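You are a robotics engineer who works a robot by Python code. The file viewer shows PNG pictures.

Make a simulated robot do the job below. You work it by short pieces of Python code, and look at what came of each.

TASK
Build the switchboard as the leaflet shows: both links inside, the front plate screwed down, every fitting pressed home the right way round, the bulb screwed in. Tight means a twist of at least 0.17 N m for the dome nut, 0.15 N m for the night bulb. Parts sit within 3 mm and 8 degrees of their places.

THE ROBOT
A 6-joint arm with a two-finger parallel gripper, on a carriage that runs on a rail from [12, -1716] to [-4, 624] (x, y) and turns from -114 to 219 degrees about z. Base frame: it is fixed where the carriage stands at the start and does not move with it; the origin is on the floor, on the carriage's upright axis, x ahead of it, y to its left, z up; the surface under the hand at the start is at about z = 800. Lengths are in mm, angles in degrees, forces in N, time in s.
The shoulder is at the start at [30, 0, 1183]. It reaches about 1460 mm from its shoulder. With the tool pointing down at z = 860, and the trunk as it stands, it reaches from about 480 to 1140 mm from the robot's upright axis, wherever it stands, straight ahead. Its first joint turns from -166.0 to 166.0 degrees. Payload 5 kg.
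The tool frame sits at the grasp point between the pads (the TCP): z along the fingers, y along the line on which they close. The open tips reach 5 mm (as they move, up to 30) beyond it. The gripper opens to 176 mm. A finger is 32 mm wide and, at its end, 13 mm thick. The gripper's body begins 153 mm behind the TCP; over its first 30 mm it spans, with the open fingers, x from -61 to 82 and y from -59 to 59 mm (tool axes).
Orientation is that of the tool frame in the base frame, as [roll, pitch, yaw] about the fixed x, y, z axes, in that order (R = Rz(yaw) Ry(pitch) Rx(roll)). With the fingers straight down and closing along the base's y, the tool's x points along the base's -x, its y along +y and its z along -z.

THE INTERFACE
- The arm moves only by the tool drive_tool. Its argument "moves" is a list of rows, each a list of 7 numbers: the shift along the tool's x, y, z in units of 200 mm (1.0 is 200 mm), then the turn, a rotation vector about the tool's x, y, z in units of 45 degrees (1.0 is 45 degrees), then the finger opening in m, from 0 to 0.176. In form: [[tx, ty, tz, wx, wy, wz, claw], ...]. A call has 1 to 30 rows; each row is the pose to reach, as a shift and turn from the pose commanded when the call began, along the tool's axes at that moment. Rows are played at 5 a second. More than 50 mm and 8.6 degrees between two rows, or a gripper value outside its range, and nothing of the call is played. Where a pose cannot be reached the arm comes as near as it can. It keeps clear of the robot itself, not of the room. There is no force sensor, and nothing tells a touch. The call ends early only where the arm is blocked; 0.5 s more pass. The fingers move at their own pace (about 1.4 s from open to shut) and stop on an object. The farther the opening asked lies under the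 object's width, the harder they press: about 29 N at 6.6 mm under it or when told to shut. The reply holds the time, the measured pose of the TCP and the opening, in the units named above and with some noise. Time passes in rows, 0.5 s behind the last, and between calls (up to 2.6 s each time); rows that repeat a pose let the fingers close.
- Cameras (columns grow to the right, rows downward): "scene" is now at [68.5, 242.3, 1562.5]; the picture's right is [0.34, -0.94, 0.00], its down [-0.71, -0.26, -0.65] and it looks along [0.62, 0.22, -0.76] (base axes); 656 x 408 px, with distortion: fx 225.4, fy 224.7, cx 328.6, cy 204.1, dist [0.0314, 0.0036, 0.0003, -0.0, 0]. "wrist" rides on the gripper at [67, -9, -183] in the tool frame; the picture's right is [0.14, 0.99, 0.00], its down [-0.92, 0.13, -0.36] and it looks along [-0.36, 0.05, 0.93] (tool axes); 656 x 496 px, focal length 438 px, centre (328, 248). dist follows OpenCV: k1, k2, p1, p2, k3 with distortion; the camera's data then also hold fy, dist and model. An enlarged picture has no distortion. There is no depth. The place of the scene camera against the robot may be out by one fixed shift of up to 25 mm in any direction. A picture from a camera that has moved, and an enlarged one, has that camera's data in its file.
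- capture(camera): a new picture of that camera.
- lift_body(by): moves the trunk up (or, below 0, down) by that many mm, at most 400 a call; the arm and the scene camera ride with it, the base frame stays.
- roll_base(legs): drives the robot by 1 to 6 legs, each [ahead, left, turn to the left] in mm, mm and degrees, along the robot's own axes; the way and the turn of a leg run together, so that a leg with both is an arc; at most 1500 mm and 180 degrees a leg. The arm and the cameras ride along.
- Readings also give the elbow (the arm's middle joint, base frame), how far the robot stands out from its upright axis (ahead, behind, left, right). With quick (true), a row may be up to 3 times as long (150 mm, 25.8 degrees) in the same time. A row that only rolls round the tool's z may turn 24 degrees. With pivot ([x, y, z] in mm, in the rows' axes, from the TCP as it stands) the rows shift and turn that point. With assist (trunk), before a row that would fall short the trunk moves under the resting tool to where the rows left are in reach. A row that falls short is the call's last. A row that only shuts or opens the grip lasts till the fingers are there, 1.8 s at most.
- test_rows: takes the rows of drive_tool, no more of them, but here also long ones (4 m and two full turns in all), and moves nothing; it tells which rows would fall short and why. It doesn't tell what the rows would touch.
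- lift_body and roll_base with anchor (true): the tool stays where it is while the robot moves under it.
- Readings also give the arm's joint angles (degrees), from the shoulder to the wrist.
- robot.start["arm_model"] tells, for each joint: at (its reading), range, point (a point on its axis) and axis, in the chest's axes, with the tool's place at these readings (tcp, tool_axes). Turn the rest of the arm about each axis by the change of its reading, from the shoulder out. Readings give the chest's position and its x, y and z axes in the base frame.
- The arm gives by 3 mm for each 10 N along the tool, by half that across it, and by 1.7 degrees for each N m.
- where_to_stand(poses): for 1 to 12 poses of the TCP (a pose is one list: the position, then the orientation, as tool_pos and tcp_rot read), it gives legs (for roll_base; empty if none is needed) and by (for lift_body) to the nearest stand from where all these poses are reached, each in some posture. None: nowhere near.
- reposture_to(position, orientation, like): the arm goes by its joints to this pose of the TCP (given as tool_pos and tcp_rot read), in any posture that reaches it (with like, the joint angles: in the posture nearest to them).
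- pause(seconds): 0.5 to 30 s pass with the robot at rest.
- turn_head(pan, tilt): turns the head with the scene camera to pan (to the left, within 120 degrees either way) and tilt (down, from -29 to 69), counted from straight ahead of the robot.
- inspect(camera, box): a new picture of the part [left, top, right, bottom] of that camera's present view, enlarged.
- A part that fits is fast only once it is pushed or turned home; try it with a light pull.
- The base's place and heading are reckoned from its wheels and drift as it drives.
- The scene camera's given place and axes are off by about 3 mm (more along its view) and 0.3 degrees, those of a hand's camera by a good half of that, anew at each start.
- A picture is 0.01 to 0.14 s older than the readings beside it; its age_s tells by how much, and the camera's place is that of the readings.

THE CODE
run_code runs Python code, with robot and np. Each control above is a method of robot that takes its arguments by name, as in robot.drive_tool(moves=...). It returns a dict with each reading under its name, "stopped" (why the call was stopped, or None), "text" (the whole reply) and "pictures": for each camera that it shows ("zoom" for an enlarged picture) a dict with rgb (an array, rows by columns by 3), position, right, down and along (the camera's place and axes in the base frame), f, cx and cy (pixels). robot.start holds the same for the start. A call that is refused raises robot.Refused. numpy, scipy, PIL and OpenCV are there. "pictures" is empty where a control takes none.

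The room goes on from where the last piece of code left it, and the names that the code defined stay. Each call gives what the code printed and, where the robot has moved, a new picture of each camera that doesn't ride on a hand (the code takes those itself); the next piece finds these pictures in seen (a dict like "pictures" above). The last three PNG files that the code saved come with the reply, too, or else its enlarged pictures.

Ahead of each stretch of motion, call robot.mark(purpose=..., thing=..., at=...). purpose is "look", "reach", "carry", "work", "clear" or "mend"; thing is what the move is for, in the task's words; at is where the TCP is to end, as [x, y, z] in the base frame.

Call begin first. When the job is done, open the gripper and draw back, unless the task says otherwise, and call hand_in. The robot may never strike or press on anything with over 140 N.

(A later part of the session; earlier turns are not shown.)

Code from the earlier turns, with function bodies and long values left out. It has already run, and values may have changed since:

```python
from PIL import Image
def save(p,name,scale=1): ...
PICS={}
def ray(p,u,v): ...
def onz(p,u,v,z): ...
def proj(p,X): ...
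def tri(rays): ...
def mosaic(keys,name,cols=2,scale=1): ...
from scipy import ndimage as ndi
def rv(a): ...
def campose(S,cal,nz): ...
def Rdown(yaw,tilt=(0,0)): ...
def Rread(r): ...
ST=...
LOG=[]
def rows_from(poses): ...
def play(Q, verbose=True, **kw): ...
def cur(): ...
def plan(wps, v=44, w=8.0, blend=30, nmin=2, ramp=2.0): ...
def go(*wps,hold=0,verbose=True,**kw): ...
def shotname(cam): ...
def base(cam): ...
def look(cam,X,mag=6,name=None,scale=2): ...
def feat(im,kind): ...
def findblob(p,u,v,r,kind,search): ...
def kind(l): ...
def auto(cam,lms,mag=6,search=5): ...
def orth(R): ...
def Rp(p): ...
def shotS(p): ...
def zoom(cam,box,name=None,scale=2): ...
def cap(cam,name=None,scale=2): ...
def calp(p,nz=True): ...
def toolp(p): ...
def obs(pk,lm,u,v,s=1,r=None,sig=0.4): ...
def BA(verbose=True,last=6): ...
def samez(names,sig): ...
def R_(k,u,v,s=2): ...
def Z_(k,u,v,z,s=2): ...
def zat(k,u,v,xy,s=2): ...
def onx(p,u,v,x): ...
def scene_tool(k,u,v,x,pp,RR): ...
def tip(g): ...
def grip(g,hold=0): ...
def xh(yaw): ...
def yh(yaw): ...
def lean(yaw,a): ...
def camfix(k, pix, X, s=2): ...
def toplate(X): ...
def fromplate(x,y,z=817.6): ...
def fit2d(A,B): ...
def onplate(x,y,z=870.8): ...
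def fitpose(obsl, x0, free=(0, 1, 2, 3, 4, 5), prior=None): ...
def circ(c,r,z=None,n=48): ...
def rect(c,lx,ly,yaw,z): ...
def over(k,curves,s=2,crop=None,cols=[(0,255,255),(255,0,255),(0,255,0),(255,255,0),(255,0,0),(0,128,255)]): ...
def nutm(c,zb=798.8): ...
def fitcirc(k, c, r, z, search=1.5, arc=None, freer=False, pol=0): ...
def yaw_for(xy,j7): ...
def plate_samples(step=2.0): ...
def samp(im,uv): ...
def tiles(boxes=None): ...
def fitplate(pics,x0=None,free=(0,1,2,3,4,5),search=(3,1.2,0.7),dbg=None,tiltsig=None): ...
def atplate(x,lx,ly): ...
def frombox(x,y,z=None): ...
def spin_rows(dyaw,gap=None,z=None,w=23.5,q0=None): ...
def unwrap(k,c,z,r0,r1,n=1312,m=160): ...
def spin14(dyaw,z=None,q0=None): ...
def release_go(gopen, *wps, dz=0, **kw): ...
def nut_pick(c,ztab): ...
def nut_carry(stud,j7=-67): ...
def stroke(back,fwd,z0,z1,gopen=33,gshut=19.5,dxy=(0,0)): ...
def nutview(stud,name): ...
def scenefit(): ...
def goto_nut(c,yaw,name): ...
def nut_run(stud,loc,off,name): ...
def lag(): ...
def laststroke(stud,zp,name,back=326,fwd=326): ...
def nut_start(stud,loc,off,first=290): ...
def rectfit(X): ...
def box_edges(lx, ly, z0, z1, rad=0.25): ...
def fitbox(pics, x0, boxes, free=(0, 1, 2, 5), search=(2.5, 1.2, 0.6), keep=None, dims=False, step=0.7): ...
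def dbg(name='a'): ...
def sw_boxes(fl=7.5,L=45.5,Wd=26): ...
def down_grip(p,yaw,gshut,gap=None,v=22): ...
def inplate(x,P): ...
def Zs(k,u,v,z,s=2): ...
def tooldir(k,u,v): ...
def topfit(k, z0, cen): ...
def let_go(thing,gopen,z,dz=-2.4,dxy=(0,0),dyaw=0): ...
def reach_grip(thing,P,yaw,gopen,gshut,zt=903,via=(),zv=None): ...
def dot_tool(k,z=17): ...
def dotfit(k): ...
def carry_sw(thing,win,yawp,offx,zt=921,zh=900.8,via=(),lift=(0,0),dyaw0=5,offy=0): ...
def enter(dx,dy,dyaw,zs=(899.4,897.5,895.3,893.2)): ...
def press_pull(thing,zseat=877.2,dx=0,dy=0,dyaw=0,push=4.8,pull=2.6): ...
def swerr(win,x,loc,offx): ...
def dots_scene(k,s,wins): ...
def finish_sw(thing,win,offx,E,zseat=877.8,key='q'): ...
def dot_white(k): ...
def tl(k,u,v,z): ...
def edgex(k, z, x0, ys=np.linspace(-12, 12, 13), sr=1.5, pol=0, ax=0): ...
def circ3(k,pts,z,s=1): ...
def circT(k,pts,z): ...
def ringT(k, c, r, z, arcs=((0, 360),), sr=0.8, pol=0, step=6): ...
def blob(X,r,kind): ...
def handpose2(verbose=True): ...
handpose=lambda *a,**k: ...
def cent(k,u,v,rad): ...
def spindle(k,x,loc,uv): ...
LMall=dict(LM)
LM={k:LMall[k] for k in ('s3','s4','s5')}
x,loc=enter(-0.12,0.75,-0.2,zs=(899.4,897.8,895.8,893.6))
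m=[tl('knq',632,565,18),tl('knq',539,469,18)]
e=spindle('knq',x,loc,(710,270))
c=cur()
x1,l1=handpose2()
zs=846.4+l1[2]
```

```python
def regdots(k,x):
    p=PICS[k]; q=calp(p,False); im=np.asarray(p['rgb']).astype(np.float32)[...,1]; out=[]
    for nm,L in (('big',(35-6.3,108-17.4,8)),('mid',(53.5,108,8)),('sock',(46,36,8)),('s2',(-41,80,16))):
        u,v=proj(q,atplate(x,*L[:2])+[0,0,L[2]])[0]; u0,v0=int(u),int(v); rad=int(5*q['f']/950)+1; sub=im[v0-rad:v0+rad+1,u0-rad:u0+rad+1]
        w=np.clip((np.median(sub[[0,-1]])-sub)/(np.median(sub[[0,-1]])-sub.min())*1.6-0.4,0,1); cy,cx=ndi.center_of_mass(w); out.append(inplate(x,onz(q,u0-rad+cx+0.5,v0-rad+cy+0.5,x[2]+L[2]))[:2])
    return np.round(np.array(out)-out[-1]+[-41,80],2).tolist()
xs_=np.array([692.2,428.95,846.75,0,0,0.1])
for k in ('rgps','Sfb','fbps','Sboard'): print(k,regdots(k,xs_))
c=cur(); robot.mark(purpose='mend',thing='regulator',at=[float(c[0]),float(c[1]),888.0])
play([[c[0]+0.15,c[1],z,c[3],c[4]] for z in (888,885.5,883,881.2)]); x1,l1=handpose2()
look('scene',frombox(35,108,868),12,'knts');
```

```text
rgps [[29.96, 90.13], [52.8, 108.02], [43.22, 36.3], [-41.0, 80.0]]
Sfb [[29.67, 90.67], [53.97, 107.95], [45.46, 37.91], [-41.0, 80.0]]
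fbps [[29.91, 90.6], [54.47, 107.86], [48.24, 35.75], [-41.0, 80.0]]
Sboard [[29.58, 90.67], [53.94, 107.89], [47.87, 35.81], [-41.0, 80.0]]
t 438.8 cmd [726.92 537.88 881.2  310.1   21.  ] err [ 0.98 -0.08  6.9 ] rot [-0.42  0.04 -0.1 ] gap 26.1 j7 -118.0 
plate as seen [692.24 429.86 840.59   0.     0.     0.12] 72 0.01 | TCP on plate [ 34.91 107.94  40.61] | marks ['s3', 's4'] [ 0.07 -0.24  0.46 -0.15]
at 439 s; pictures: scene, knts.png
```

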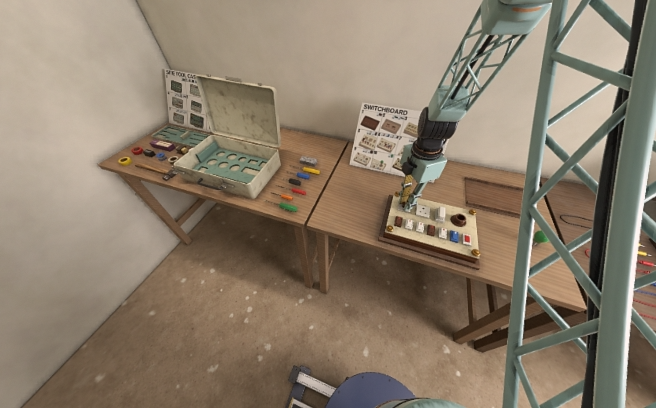

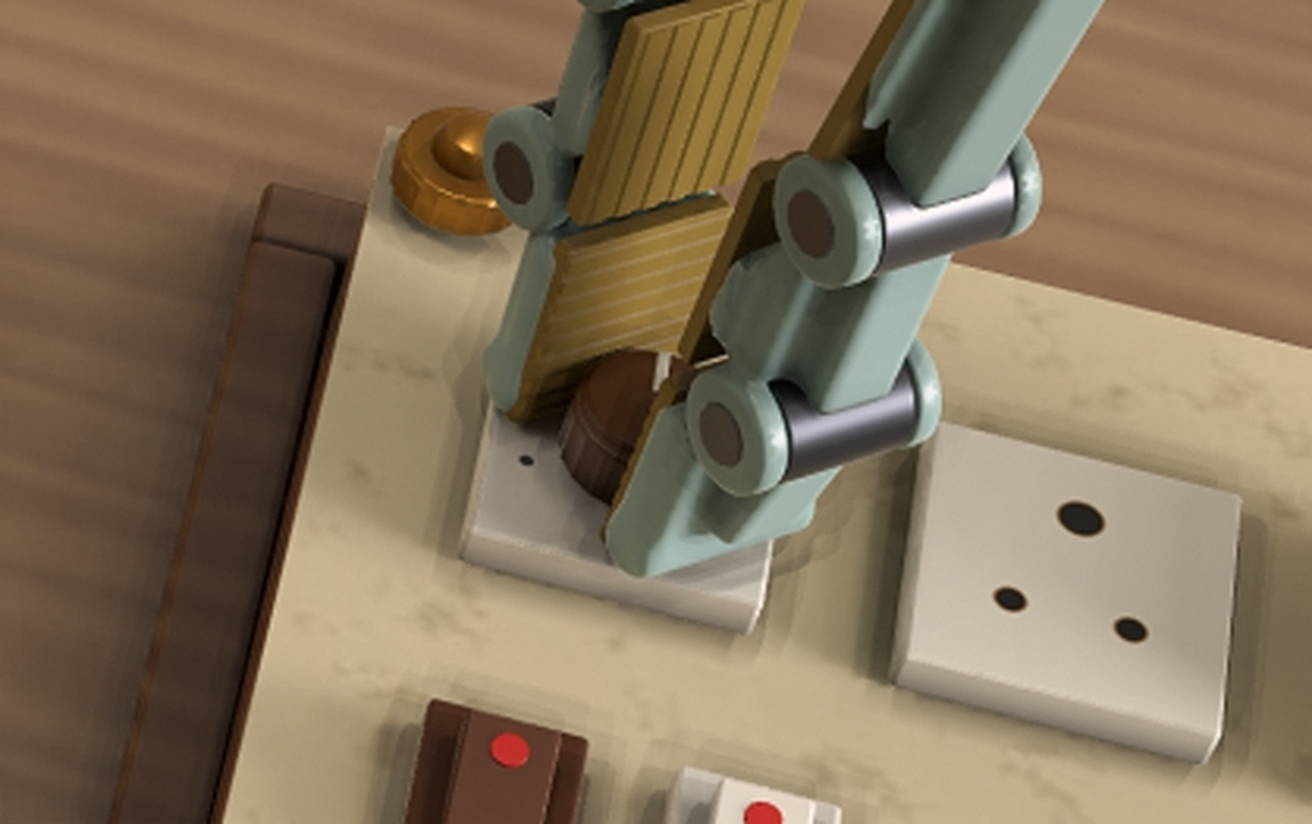

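```python
look('wrist',ST['p']+[0,0,-40],3.4,'knt'); print(ringT('knt',(-0.4,0),11.35,18,sr=0.45), cent('knt',710,290,24),cent('knr',710,288,24),cent('kns',707,288,24))
c=cur()
play([[c[0],c[1],z,c[3],c[4]] for z in (884.5,887.2,888.6)]); x2,l2=handpose2()
look('wrist',ST['p']+[0,0,-40],3.4,'knu'); print(ringT('knu',(-0.4,0),11.35,18,sr=0.45),cent('knu',710,290,24)); look('scene',frombox(35,108,868),12,'knus');
```

```text
(array([-0.69,  0.1 ]), np.float64(11.44), 0.046) (np.float64(706.9679054054054), np.float64(293.5287162162162)) (np.float64(710.4346712211785), np.float64(287.8249359521776)) (np.float64(707.23259762309), np.float64(289.0220713073005))
t 439.8 cmd [726.92 537.88 888.6  310.1   21.  ] err [-0.22 -0.88  0.5 ] rot [-0.42  0.04 -0.  ] gap 26.1 j7 -118.0 
plate as seen [692.17 429.96 846.22   0.     0.     0.07] 68 0.012 | TCP on plate [ 34.87 107.88  42.38] | marks ['s3', 's4'] [ 0.08 -0.25  0.45 -0.16]
(array([-0.82,  0.1 ]), np.float64(11.46), 0.048) (np.float64(706.7998317914214), np.float64(294.7157275021026))
at 440 s; pictures: scene, knt.png, knu.png, knus.png
```

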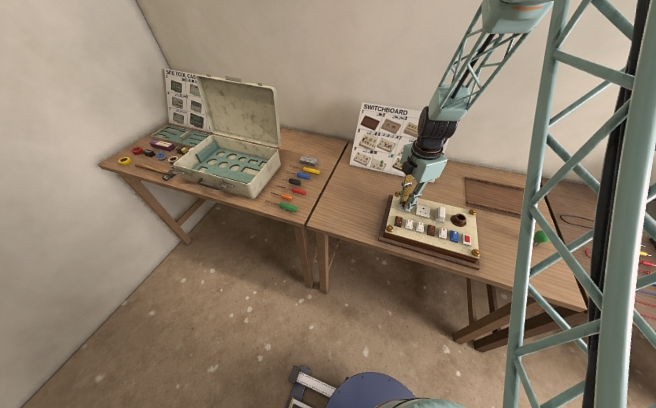

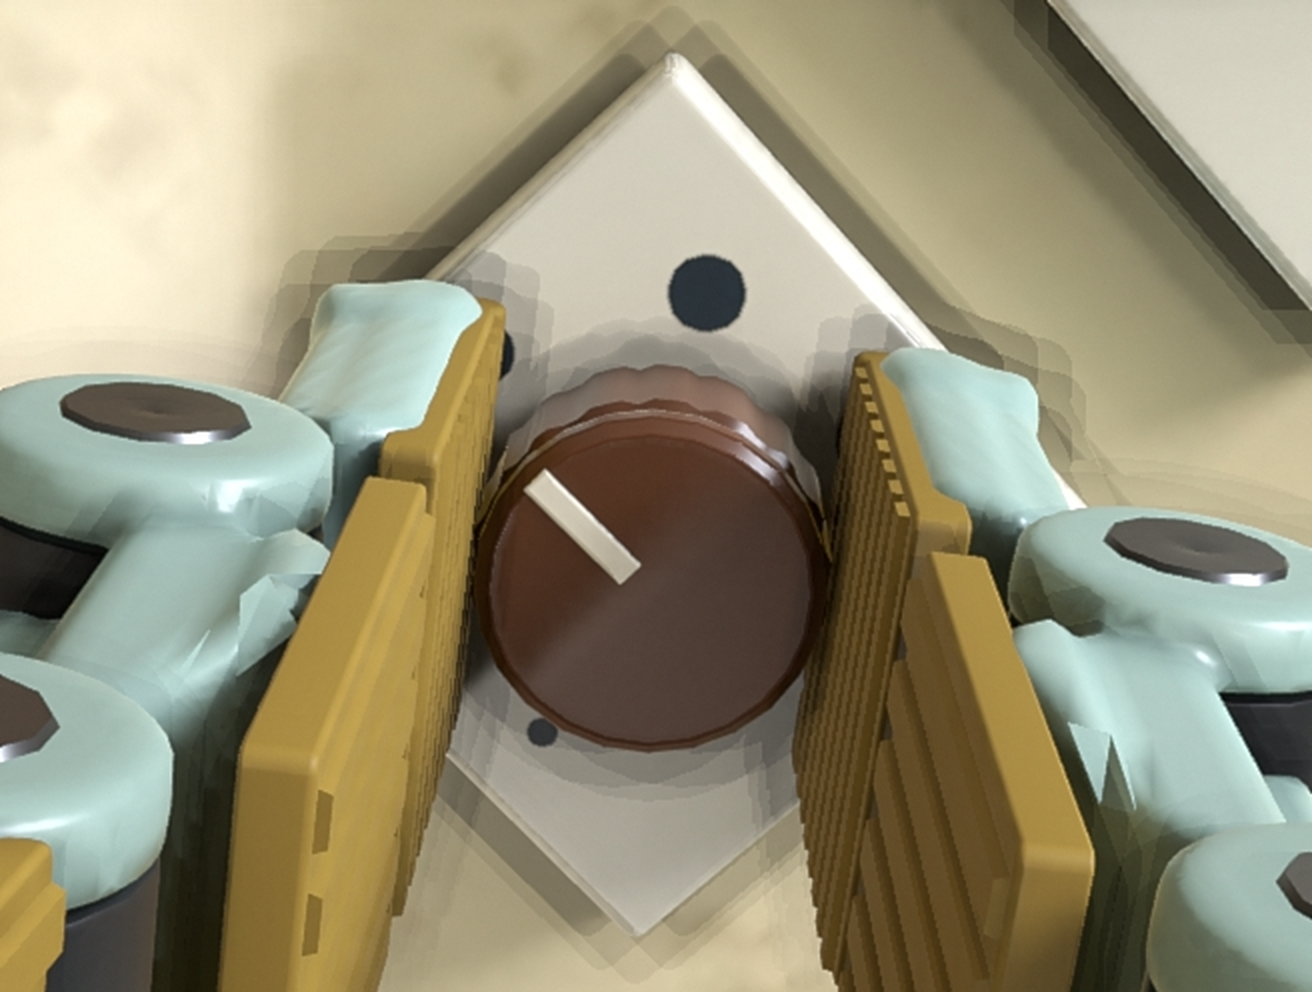

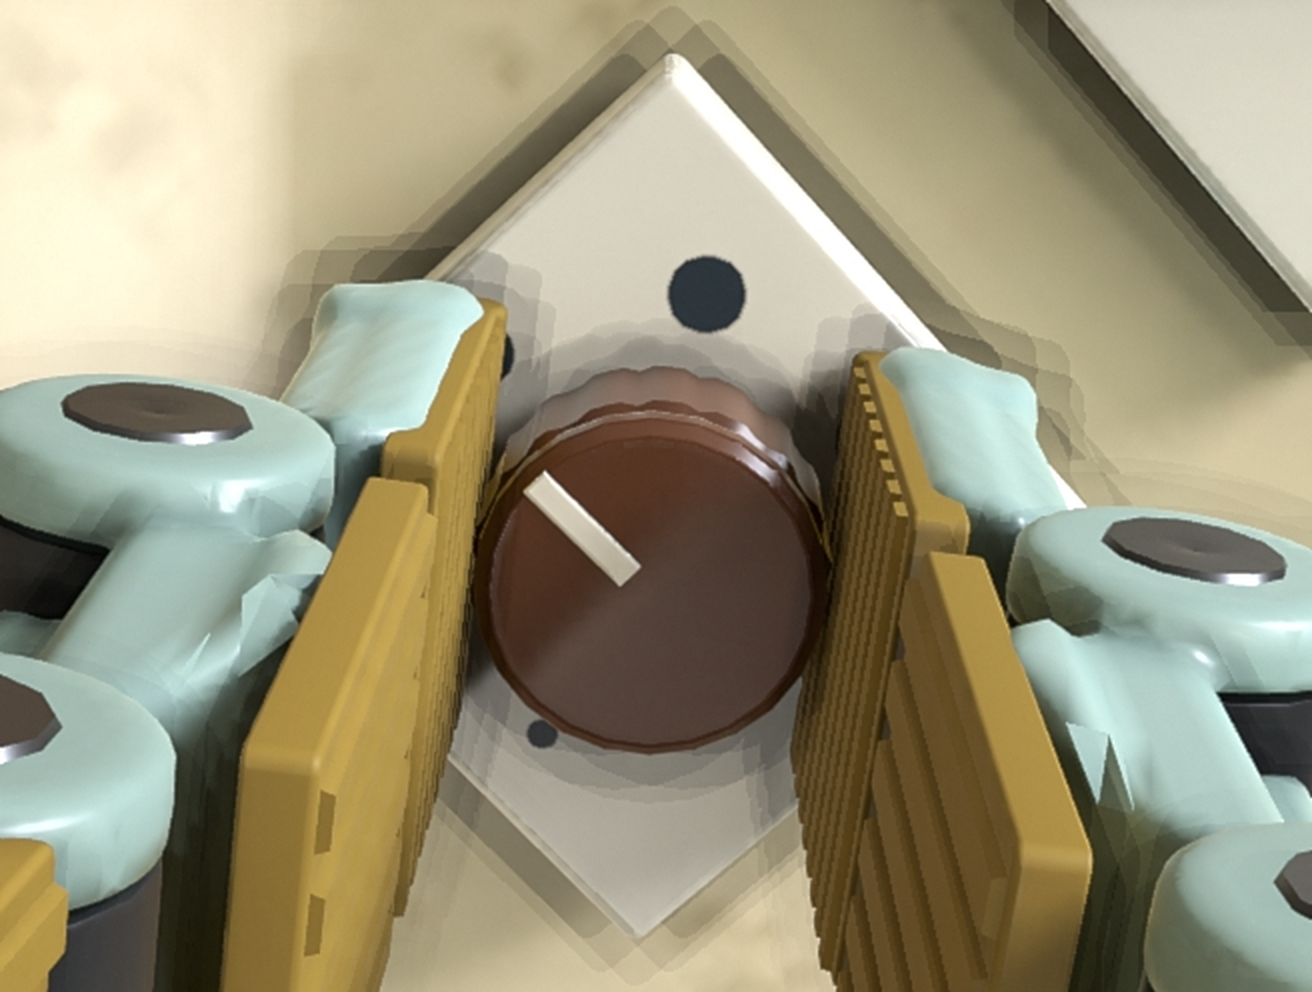

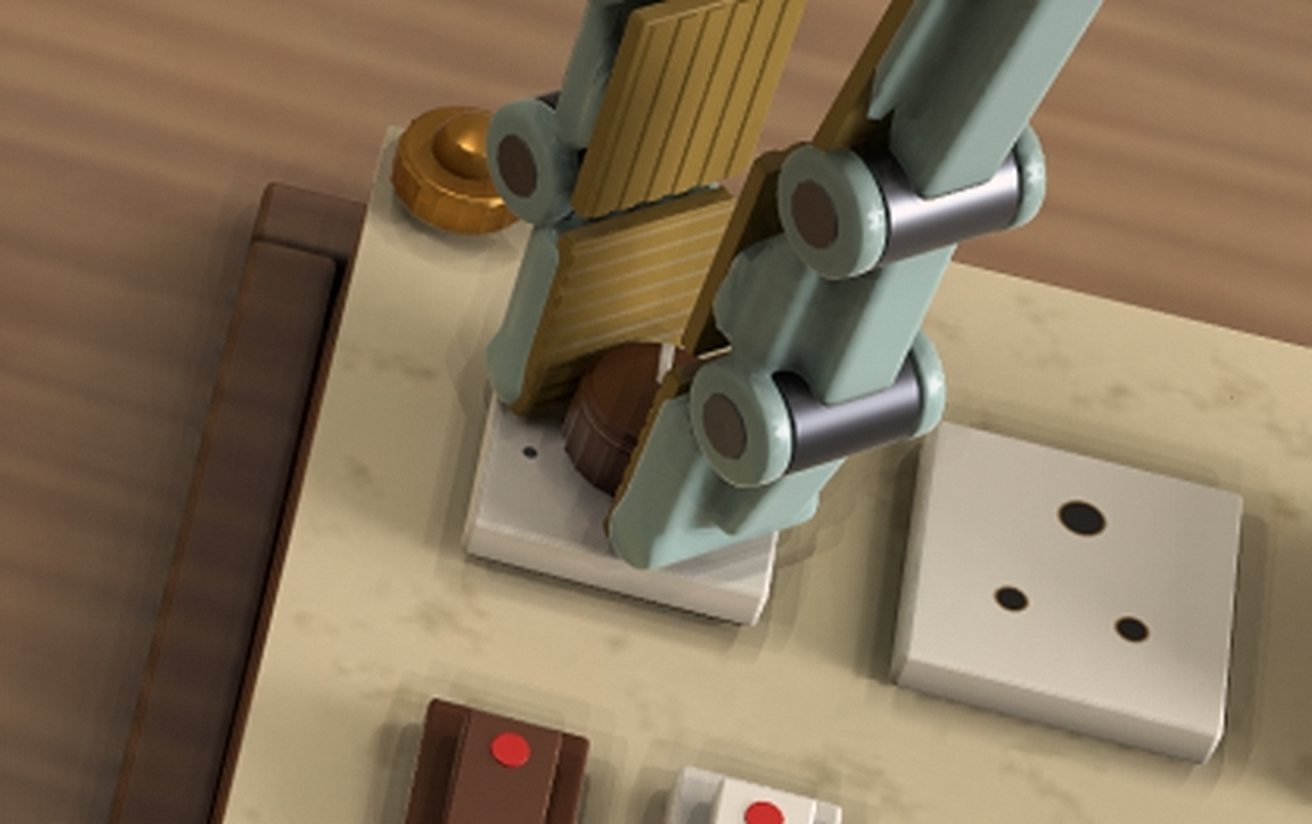

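```python
c=cur(); robot.mark(purpose='mend',thing='regulator',at=[float(c[0]),float(c[1]),884.5])
X,Yy,yw=c[0],c[1]-0.2,c[3]
play([[X,Yy,z,yw,21] for z in (892,895,892,888.5,886.8)]+[[X,Yy,886.8,yw,30]]+[[X,Yy,z,yw,30] for z in (884.5,881.5,879,877.3)])
x1,l1=handpose2()
look('wrist',ST['p']+[0,0,-40],3.4,'knv'); look('scene',frombox(35,108,868),12,'knvs');
```

```text
t 442.1 cmd [726.92 537.68 877.3  310.1   30.  ] err [0.88 0.02 8.8 ] rot [-0.28  0.02 -0.  ] gap 30.1 j7 -118.3 
plate as seen [691.64 429.35 837.44   0.     0.     0.06] 71 0.004 | TCP on plate [ 35.4  108.29  39.86] | marks ['s3', 's4'] [ 0.05 -0.13  0.37 -0.15]
at 442 s; pictures: scene, knv.png, knvs.png
```

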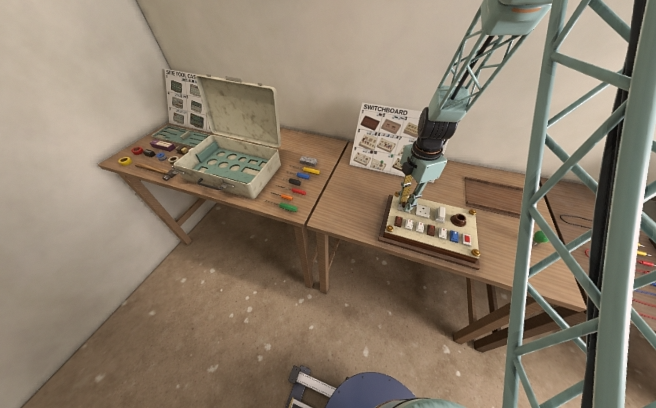

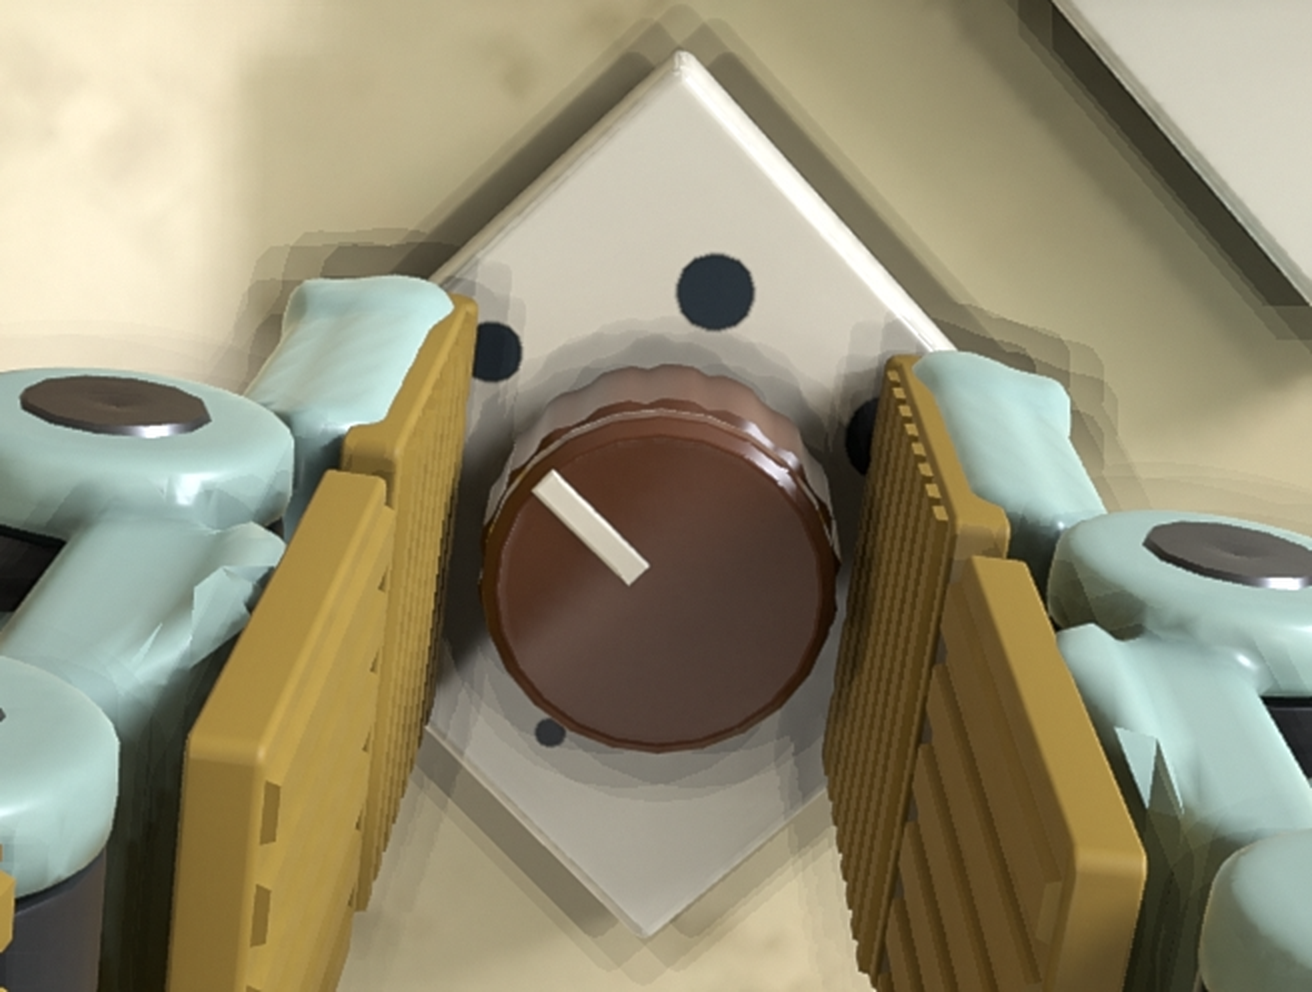

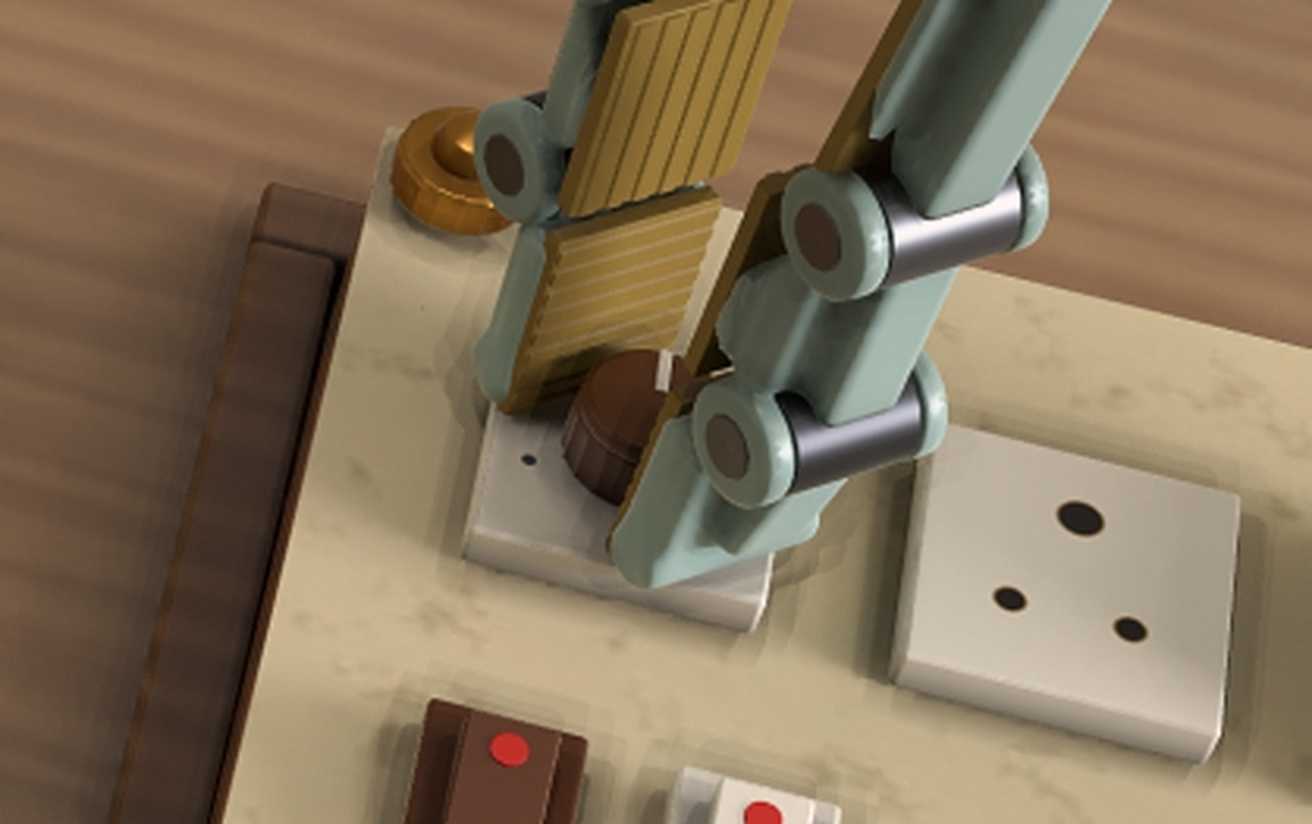

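```python
c=cur(); X,Yy,yw=c[0],c[1],c[3]
play([[X,Yy,z,yw,30] for z in (882,886,887.6)]+[[X-0.3,Yy,887.6,yw,22]]); x1,l1=handpose2()
look('wrist',ST['p']+[0,0,-40],3.4,'knw')
play([[X-0.3,Yy,889.0,yw,22]]); x2,l2=handpose2()
look('wrist',ST['p']+[0,0,-40],3.4,'knx'); look('scene',frombox(35,108,868),12,'knxs'); print(cent('knw',708,290,24),cent('knx',708,290,24))
```

```text
t 443.5 cmd [726.62 537.68 887.6  310.1   22.  ] err [0.08 1.12 1.  ] rot [-0.01 -0.14  0.1 ] gap 26.1 j7 -118.5 
plate as seen [691.72 429.66 846.44   0.     0.     0.01] 71 0.011 | TCP on plate [ 34.92 108.02  41.16] | marks ['s3', 's4'] [ 0.05 -0.14  0.39 -0.15]
t 443.9 cmd [726.62 537.68 889.   310.1   22.  ] err [ 0.08  1.12 -0.4 ] rot [-0.08 -0.06  0.1 ] gap 26.1 j7 -118.4 
plate as seen [691.79 429.62 847.84   0.     0.     0.04] 69 0.008 | TCP on plate [ 34.91 108.03  41.16] | marks ['s3', 's4'] [ 0.02 -0.1   0.37 -0.11]
(np.float64(707.6257459505541), np.float64(285.9889173060528)) (np.float64(707.5748502994012), np.float64(285.80410607356714))
at 444 s; pictures: scene, knw.png, knx.png, knxs.png
```

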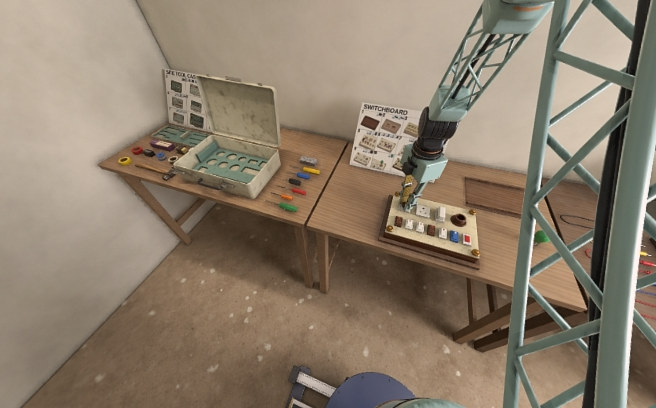

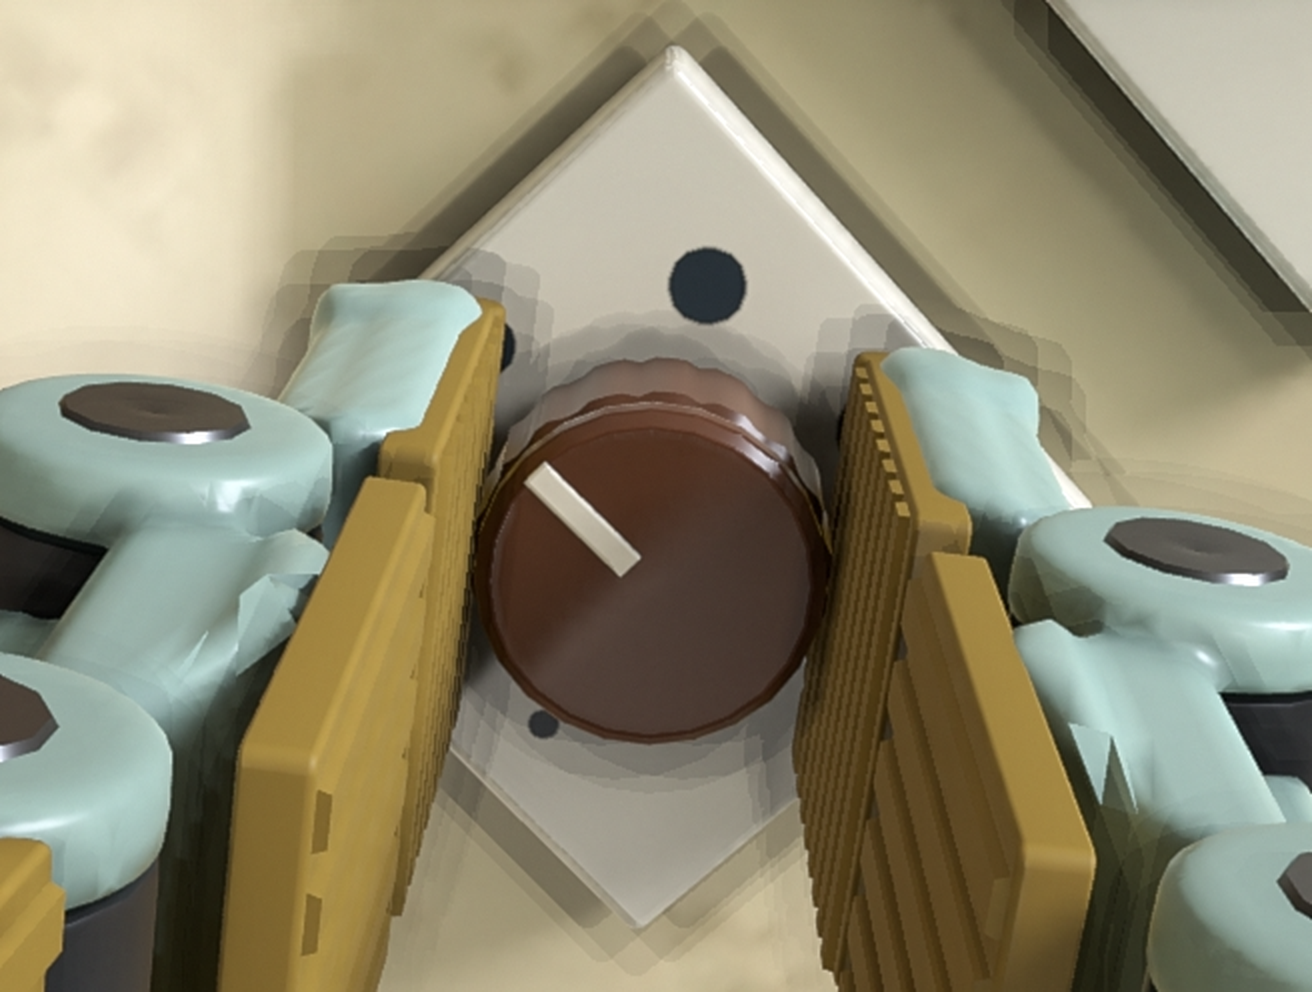

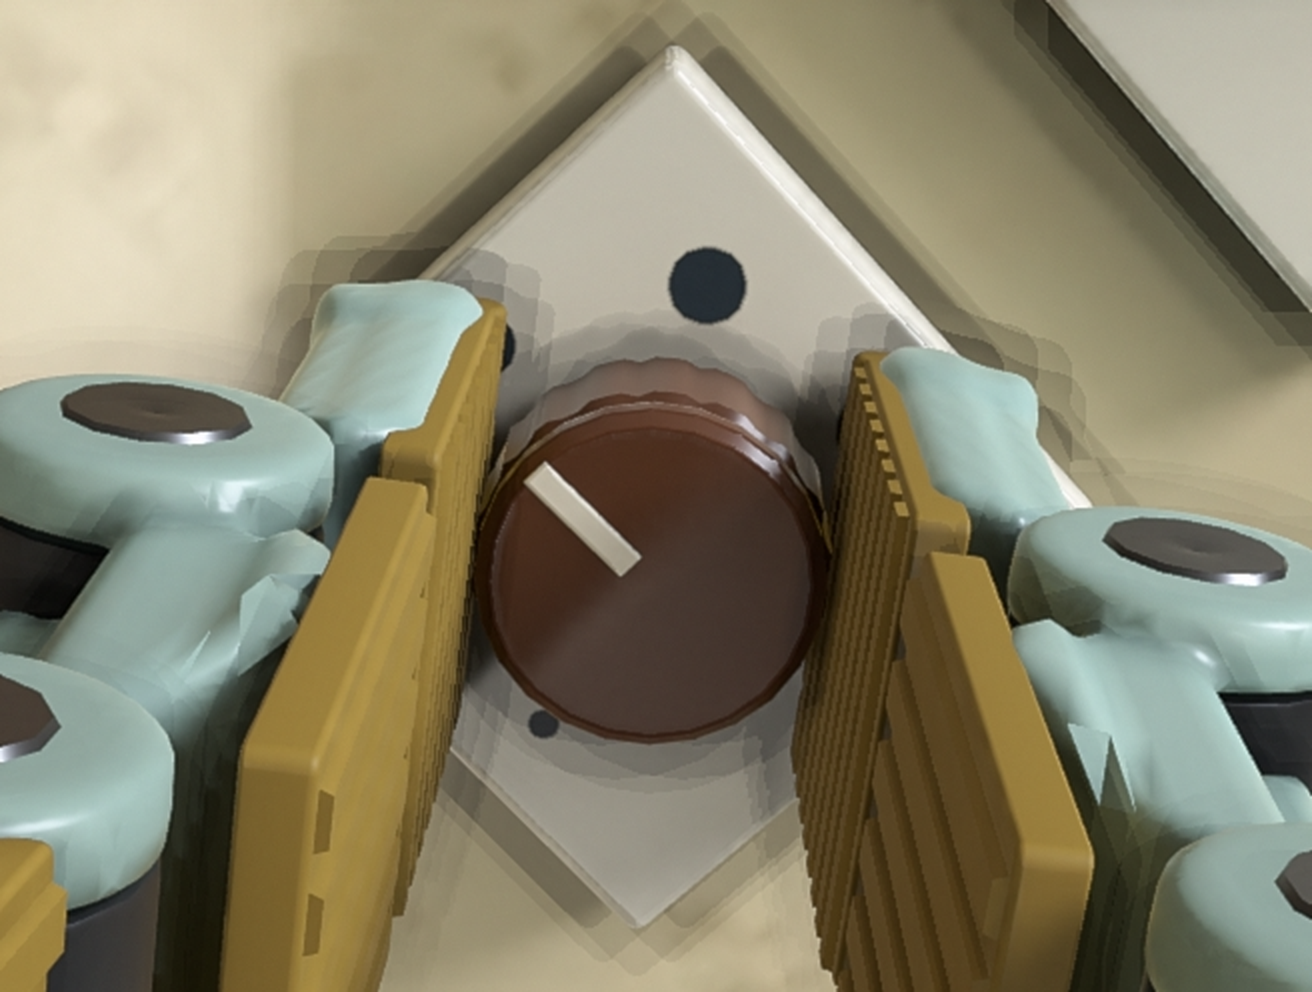

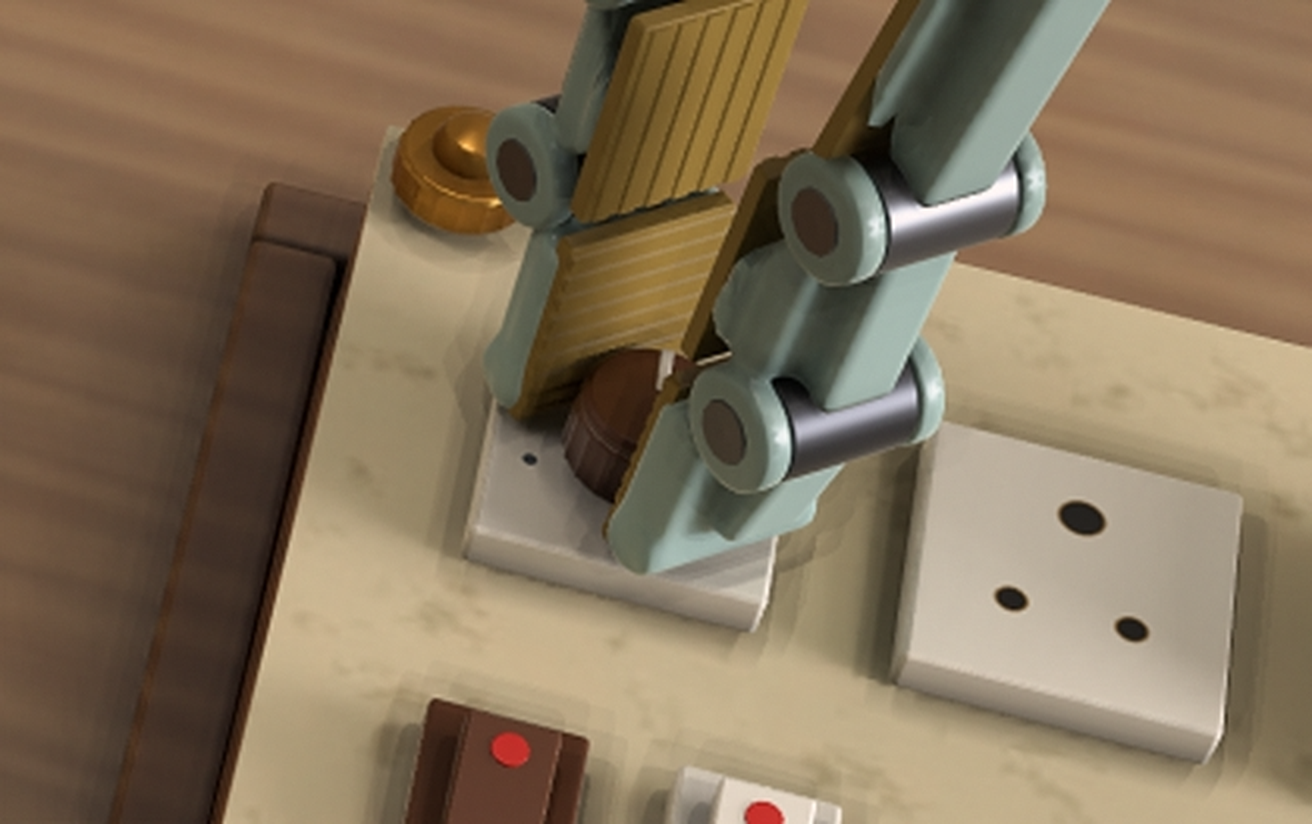

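```python
c=cur()
play([[c[0],c[1],890.0,c[3],c[4]]]); x2,l2=handpose2()
r=robot.pause(seconds=1.0); print(r['clock'],r['tool_pos']); ST['r']=r
```

```text
t 444.3 cmd [726.62 537.68 890.   310.1   22.  ] err [ 0.08  1.02 -1.4 ] rot [ 0.06 -0.08  0.1 ] gap 26.1 j7 -118.6 
plate as seen [691.81 429.53 848.88   0.     0.     0.05] 69 0.011 | TCP on plate [ 34.92 108.11  41.12] | marks ['s3', 's4'] [-0.02 -0.05  0.29 -0.09]
445.3 [726.7, 536.8, 889.9]
at 445 s; pictures: scene, 1522_zoom.png, 1523_zoom.png, 1524_zoom.png
```

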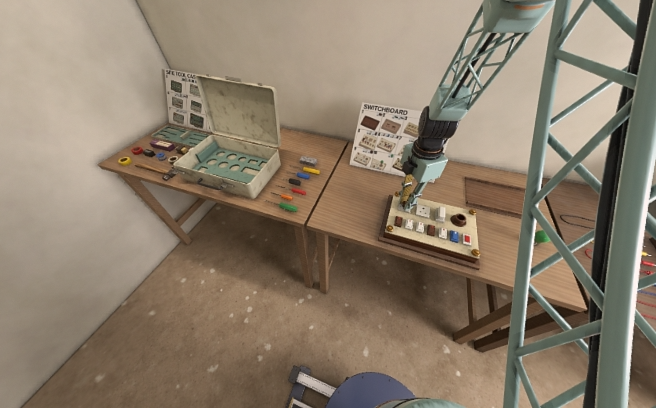

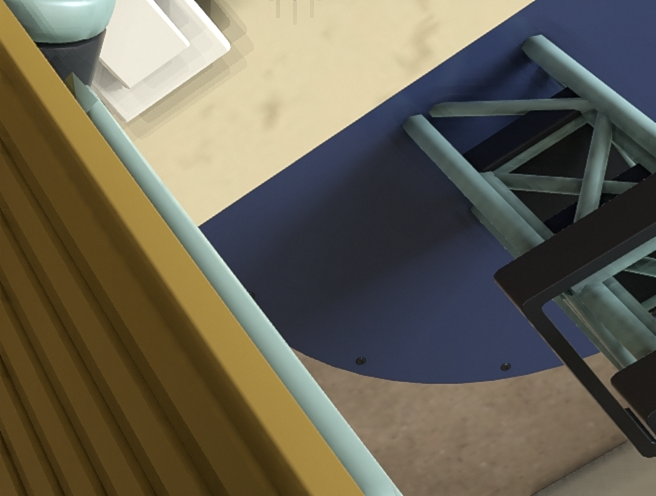

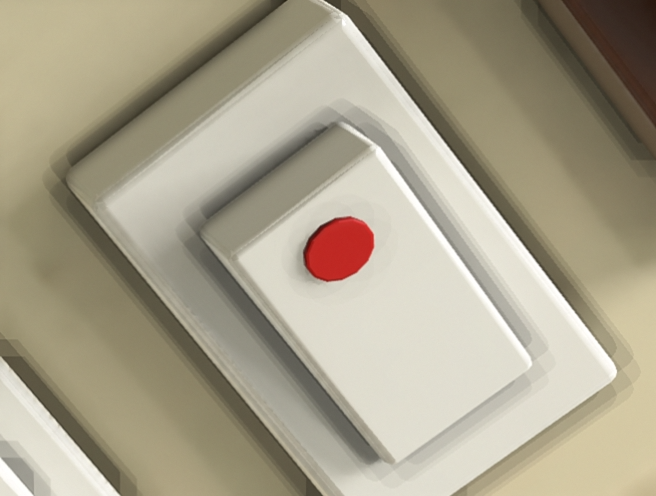

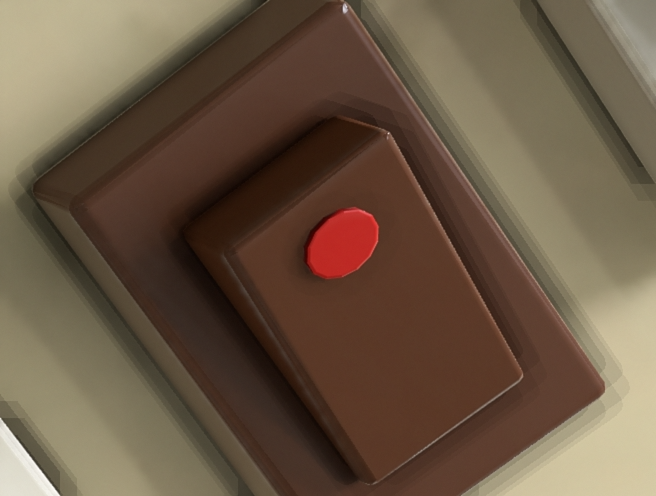

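```python
print(cur())
r=handpose2()
print(r)
p=look('scene',frombox(35,108,868),12,'Sreg_now')
print([k for k in PICS.keys()][-25:])
import inspect as _i
```

```text
[726.62 537.68 890.   310.1   22.     0.     0.  ]
plate as seen [691.72 429.62 846.82   0.     0.     0.01] 69 0.011 | TCP on plate [ 34.93 108.05  43.18] | marks ['s3', 's4'] [ 0.05 -0.14  0.39 -0.15]
(array([691.72, 429.62, 846.82,   0.  ,   0.  ,   0.01]), array([ 34.93, 108.05,  43.18]))
['fcp', 'fcps', 'fcr', 'fcrs', 'fcr2', 'kng', 'fcfin', 'kngs', 'knp', 'knps', 'knq', 'knqs', 'knr', 'kns', 'knss', 'knts', 'knt', 'knu', 'knus', 'knv', 'knvs', 'knw', 'knx', 'knxs', 'Sreg_now']
at 445 s; pictures: Sreg_now.png
```

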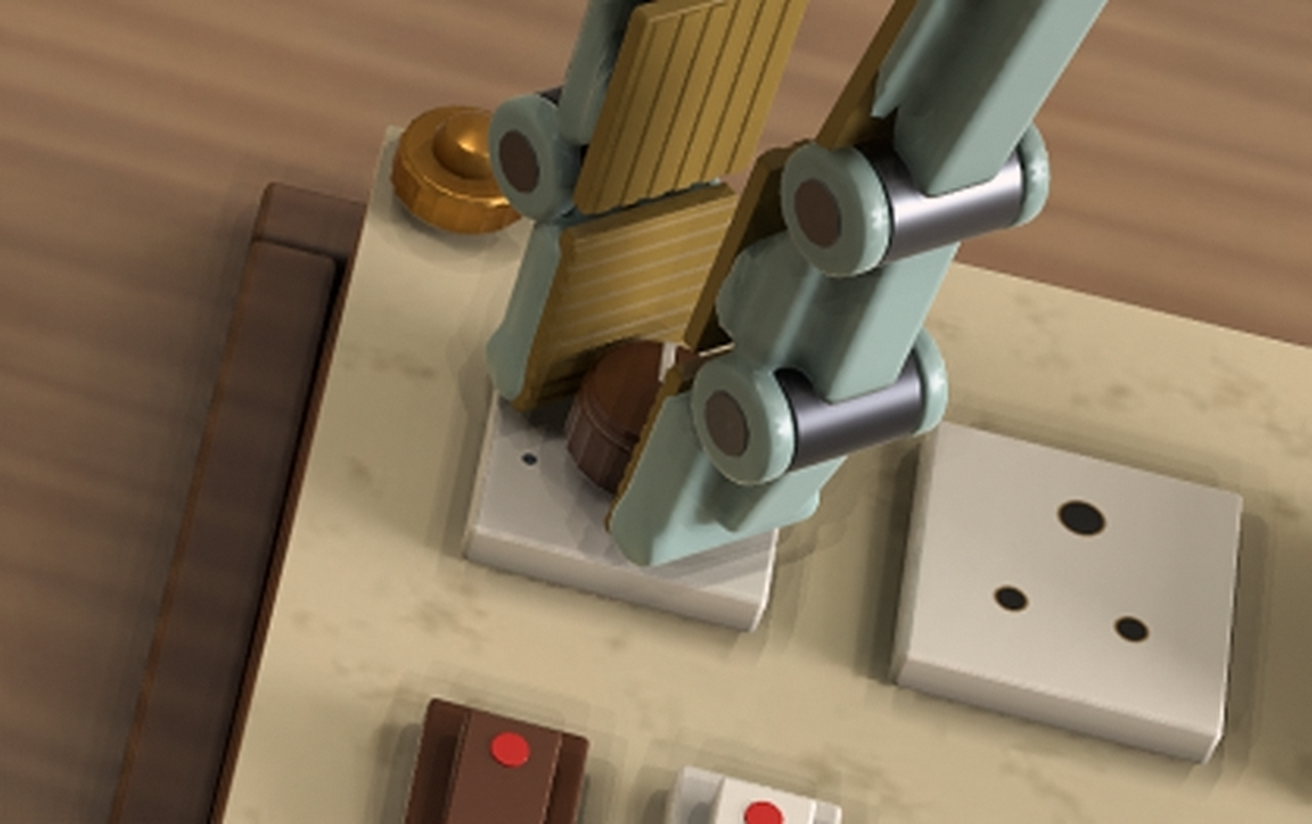

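```python
for k in ['knqs','knss','knts','knus','knvs','knxs','Sreg_now','knx','knw','knv']:
    print(k,PICS[k]['rgb'].shape,PICS[k].get('f'),PICS[k].get('cx'),PICS[k].get('cy'))
def crop(k,box,s=5):
    im=Image.fromarray(np.asarray(PICS[k]['rgb']).astype(np.uint8)).crop(box)
    return np.asarray(im.resize((im.width*s,im.height*s),Image.LANCZOS))
mosaic([crop(k,(220,150,360,300),4) for k in ['knss','knts','knus','knvs','knxs','Sreg_now']],'a',cols=3)
for l in LOG[-8:]: print(str(l)[:300])
```

```text
knqs (412, 656, 3) 2718.1 -594.8 207.2
knss (412, 656, 3) 2718.1 -594.8 207.2
knts (412, 656, 3) 2718.1 -594.8 207.2
knus (412, 656, 3) 2718.1 -594.8 207.2
knvs (412, 656, 3) 2718.1 -594.8 207.2
knxs (412, 656, 3) 2718.1 -594.8 207.2
Sreg_now (412, 656, 3) 2718.1 -594.8 207.2
knx (496, 656, 3) 1488.1 346.7 366.9
knw (496, 656, 3) 1488.1 346.7 366.9
knv (496, 656, 3) 1488.1 346.7 366.9
{'cmd': array([726.77, 537.88, 881.8 , 310.1 ,  21.  ,   0.  ,   0.  ]), 'pos': array([727.2, 536.1, 888.3]), 'rot': array([179.7,  -0.3, -50. ]), 'gap': 26.1, 'e': array([ 0.43, -1.78,  6.5 ]), 'er': array([-0.42,  0.04, -0.1 ]), 'j': array([ -11.5,   42.9,    0. ,  112. ,   -0.6,   25.1, -118. ]),
{'cmd': array([726.77, 537.88, 890.39, 310.1 ,  21.  ,   0.  ,   0.  ]), 'pos': array([726.4, 537.6, 890. ]), 'rot': array([179.6,  -0.4, -49.9]), 'gap': 26.1, 'e': array([-0.37, -0.28, -0.39]), 'er': array([-0.56,  0.05, -0.  ]), 'j': array([ -11.6,   42.7,    0. ,  112.1,   -1. ,   25.4, -117.5]),
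{'cmd': array([726.92, 537.88, 881.2 , 310.1 ,  21.  ,   0.  ,   0.  ]), 'pos': array([727.9, 537.8, 888.1]), 'rot': array([179.7,  -0.3, -50. ]), 'gap': 26.1, 'e': array([ 0.98, -0.08,  6.9 ]), 'er': array([-0.42,  0.04, -0.1 ]), 'j': array([ -11.5,   43. ,    0. ,  112.1,   -0.5,   25.1, -118. ]),
{'cmd': array([726.92, 537.88, 888.6 , 310.1 ,  21.  ,   0.  ,   0.  ]), 'pos': array([726.7, 537. , 889.1]), 'rot': array([179.7,  -0.3, -49.9]), 'gap': 26.1, 'e': array([-0.22, -0.88,  0.5 ]), 'er': array([-0.42,  0.04, -0.  ]), 'j': array([ -11.5,   42.8,    0. ,  112.1,   -0.6,   25.2, -118. ]),
{'cmd': array([726.92, 537.68, 877.3 , 310.1 ,  30.  ,   0.  ,   0.  ]), 'pos': array([727.8, 537.7, 886.1]), 'rot': array([179.8,  -0.2, -49.9]), 'gap': 30.1, 'e': array([0.88, 0.02, 8.8 ]), 'er': array([-0.28,  0.02, -0.  ]), 'j': array([ -11.4,   43.1,    0. ,  112. ,   -0.2,   25. , -118.3]), 't
{'cmd': array([726.62, 537.68, 887.6 , 310.1 ,  22.  ,   0.  ,   0.  ]), 'pos': array([726.7, 538.8, 888.6]), 'rot': array([-179.9,   -0.1,  -49.8]), 'gap': 26.1, 'e': array([0.08, 1.12, 1.  ]), 'er': array([-0.01, -0.14,  0.1 ]), 'j': array([ -11.4,   42.8,    0. ,  112.3,   -0.2,   24.8, -118.5]),
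{'cmd': array([726.62, 537.68, 889.  , 310.1 ,  22.  ,   0.  ,   0.  ]), 'pos': array([726.7, 538.8, 888.6]), 'rot': array([-180. ,   -0.1,  -49.8]), 'gap': 26.1, 'e': array([ 0.08,  1.12, -0.4 ]), 'er': array([-0.08, -0.06,  0.1 ]), 'j': array([ -11.4,   42.8,    0. ,  112.3,   -0.2,   24.9, -118.4
{'cmd': array([726.62, 537.68, 890.  , 310.1 ,  22.  ,   0.  ,   0.  ]), 'pos': array([726.7, 538.7, 888.6]), 'rot': array([-179.9,    0. ,  -49.8]), 'gap': 26.1, 'e': array([ 0.08,  1.02, -1.4 ]), 'er': array([ 0.06, -0.08,  0.1 ]), 'j': array([ -11.4,   42.8,    0. ,  112.3,    0. ,   24.8, -118.6
at 445 s; pictures: a.png
```

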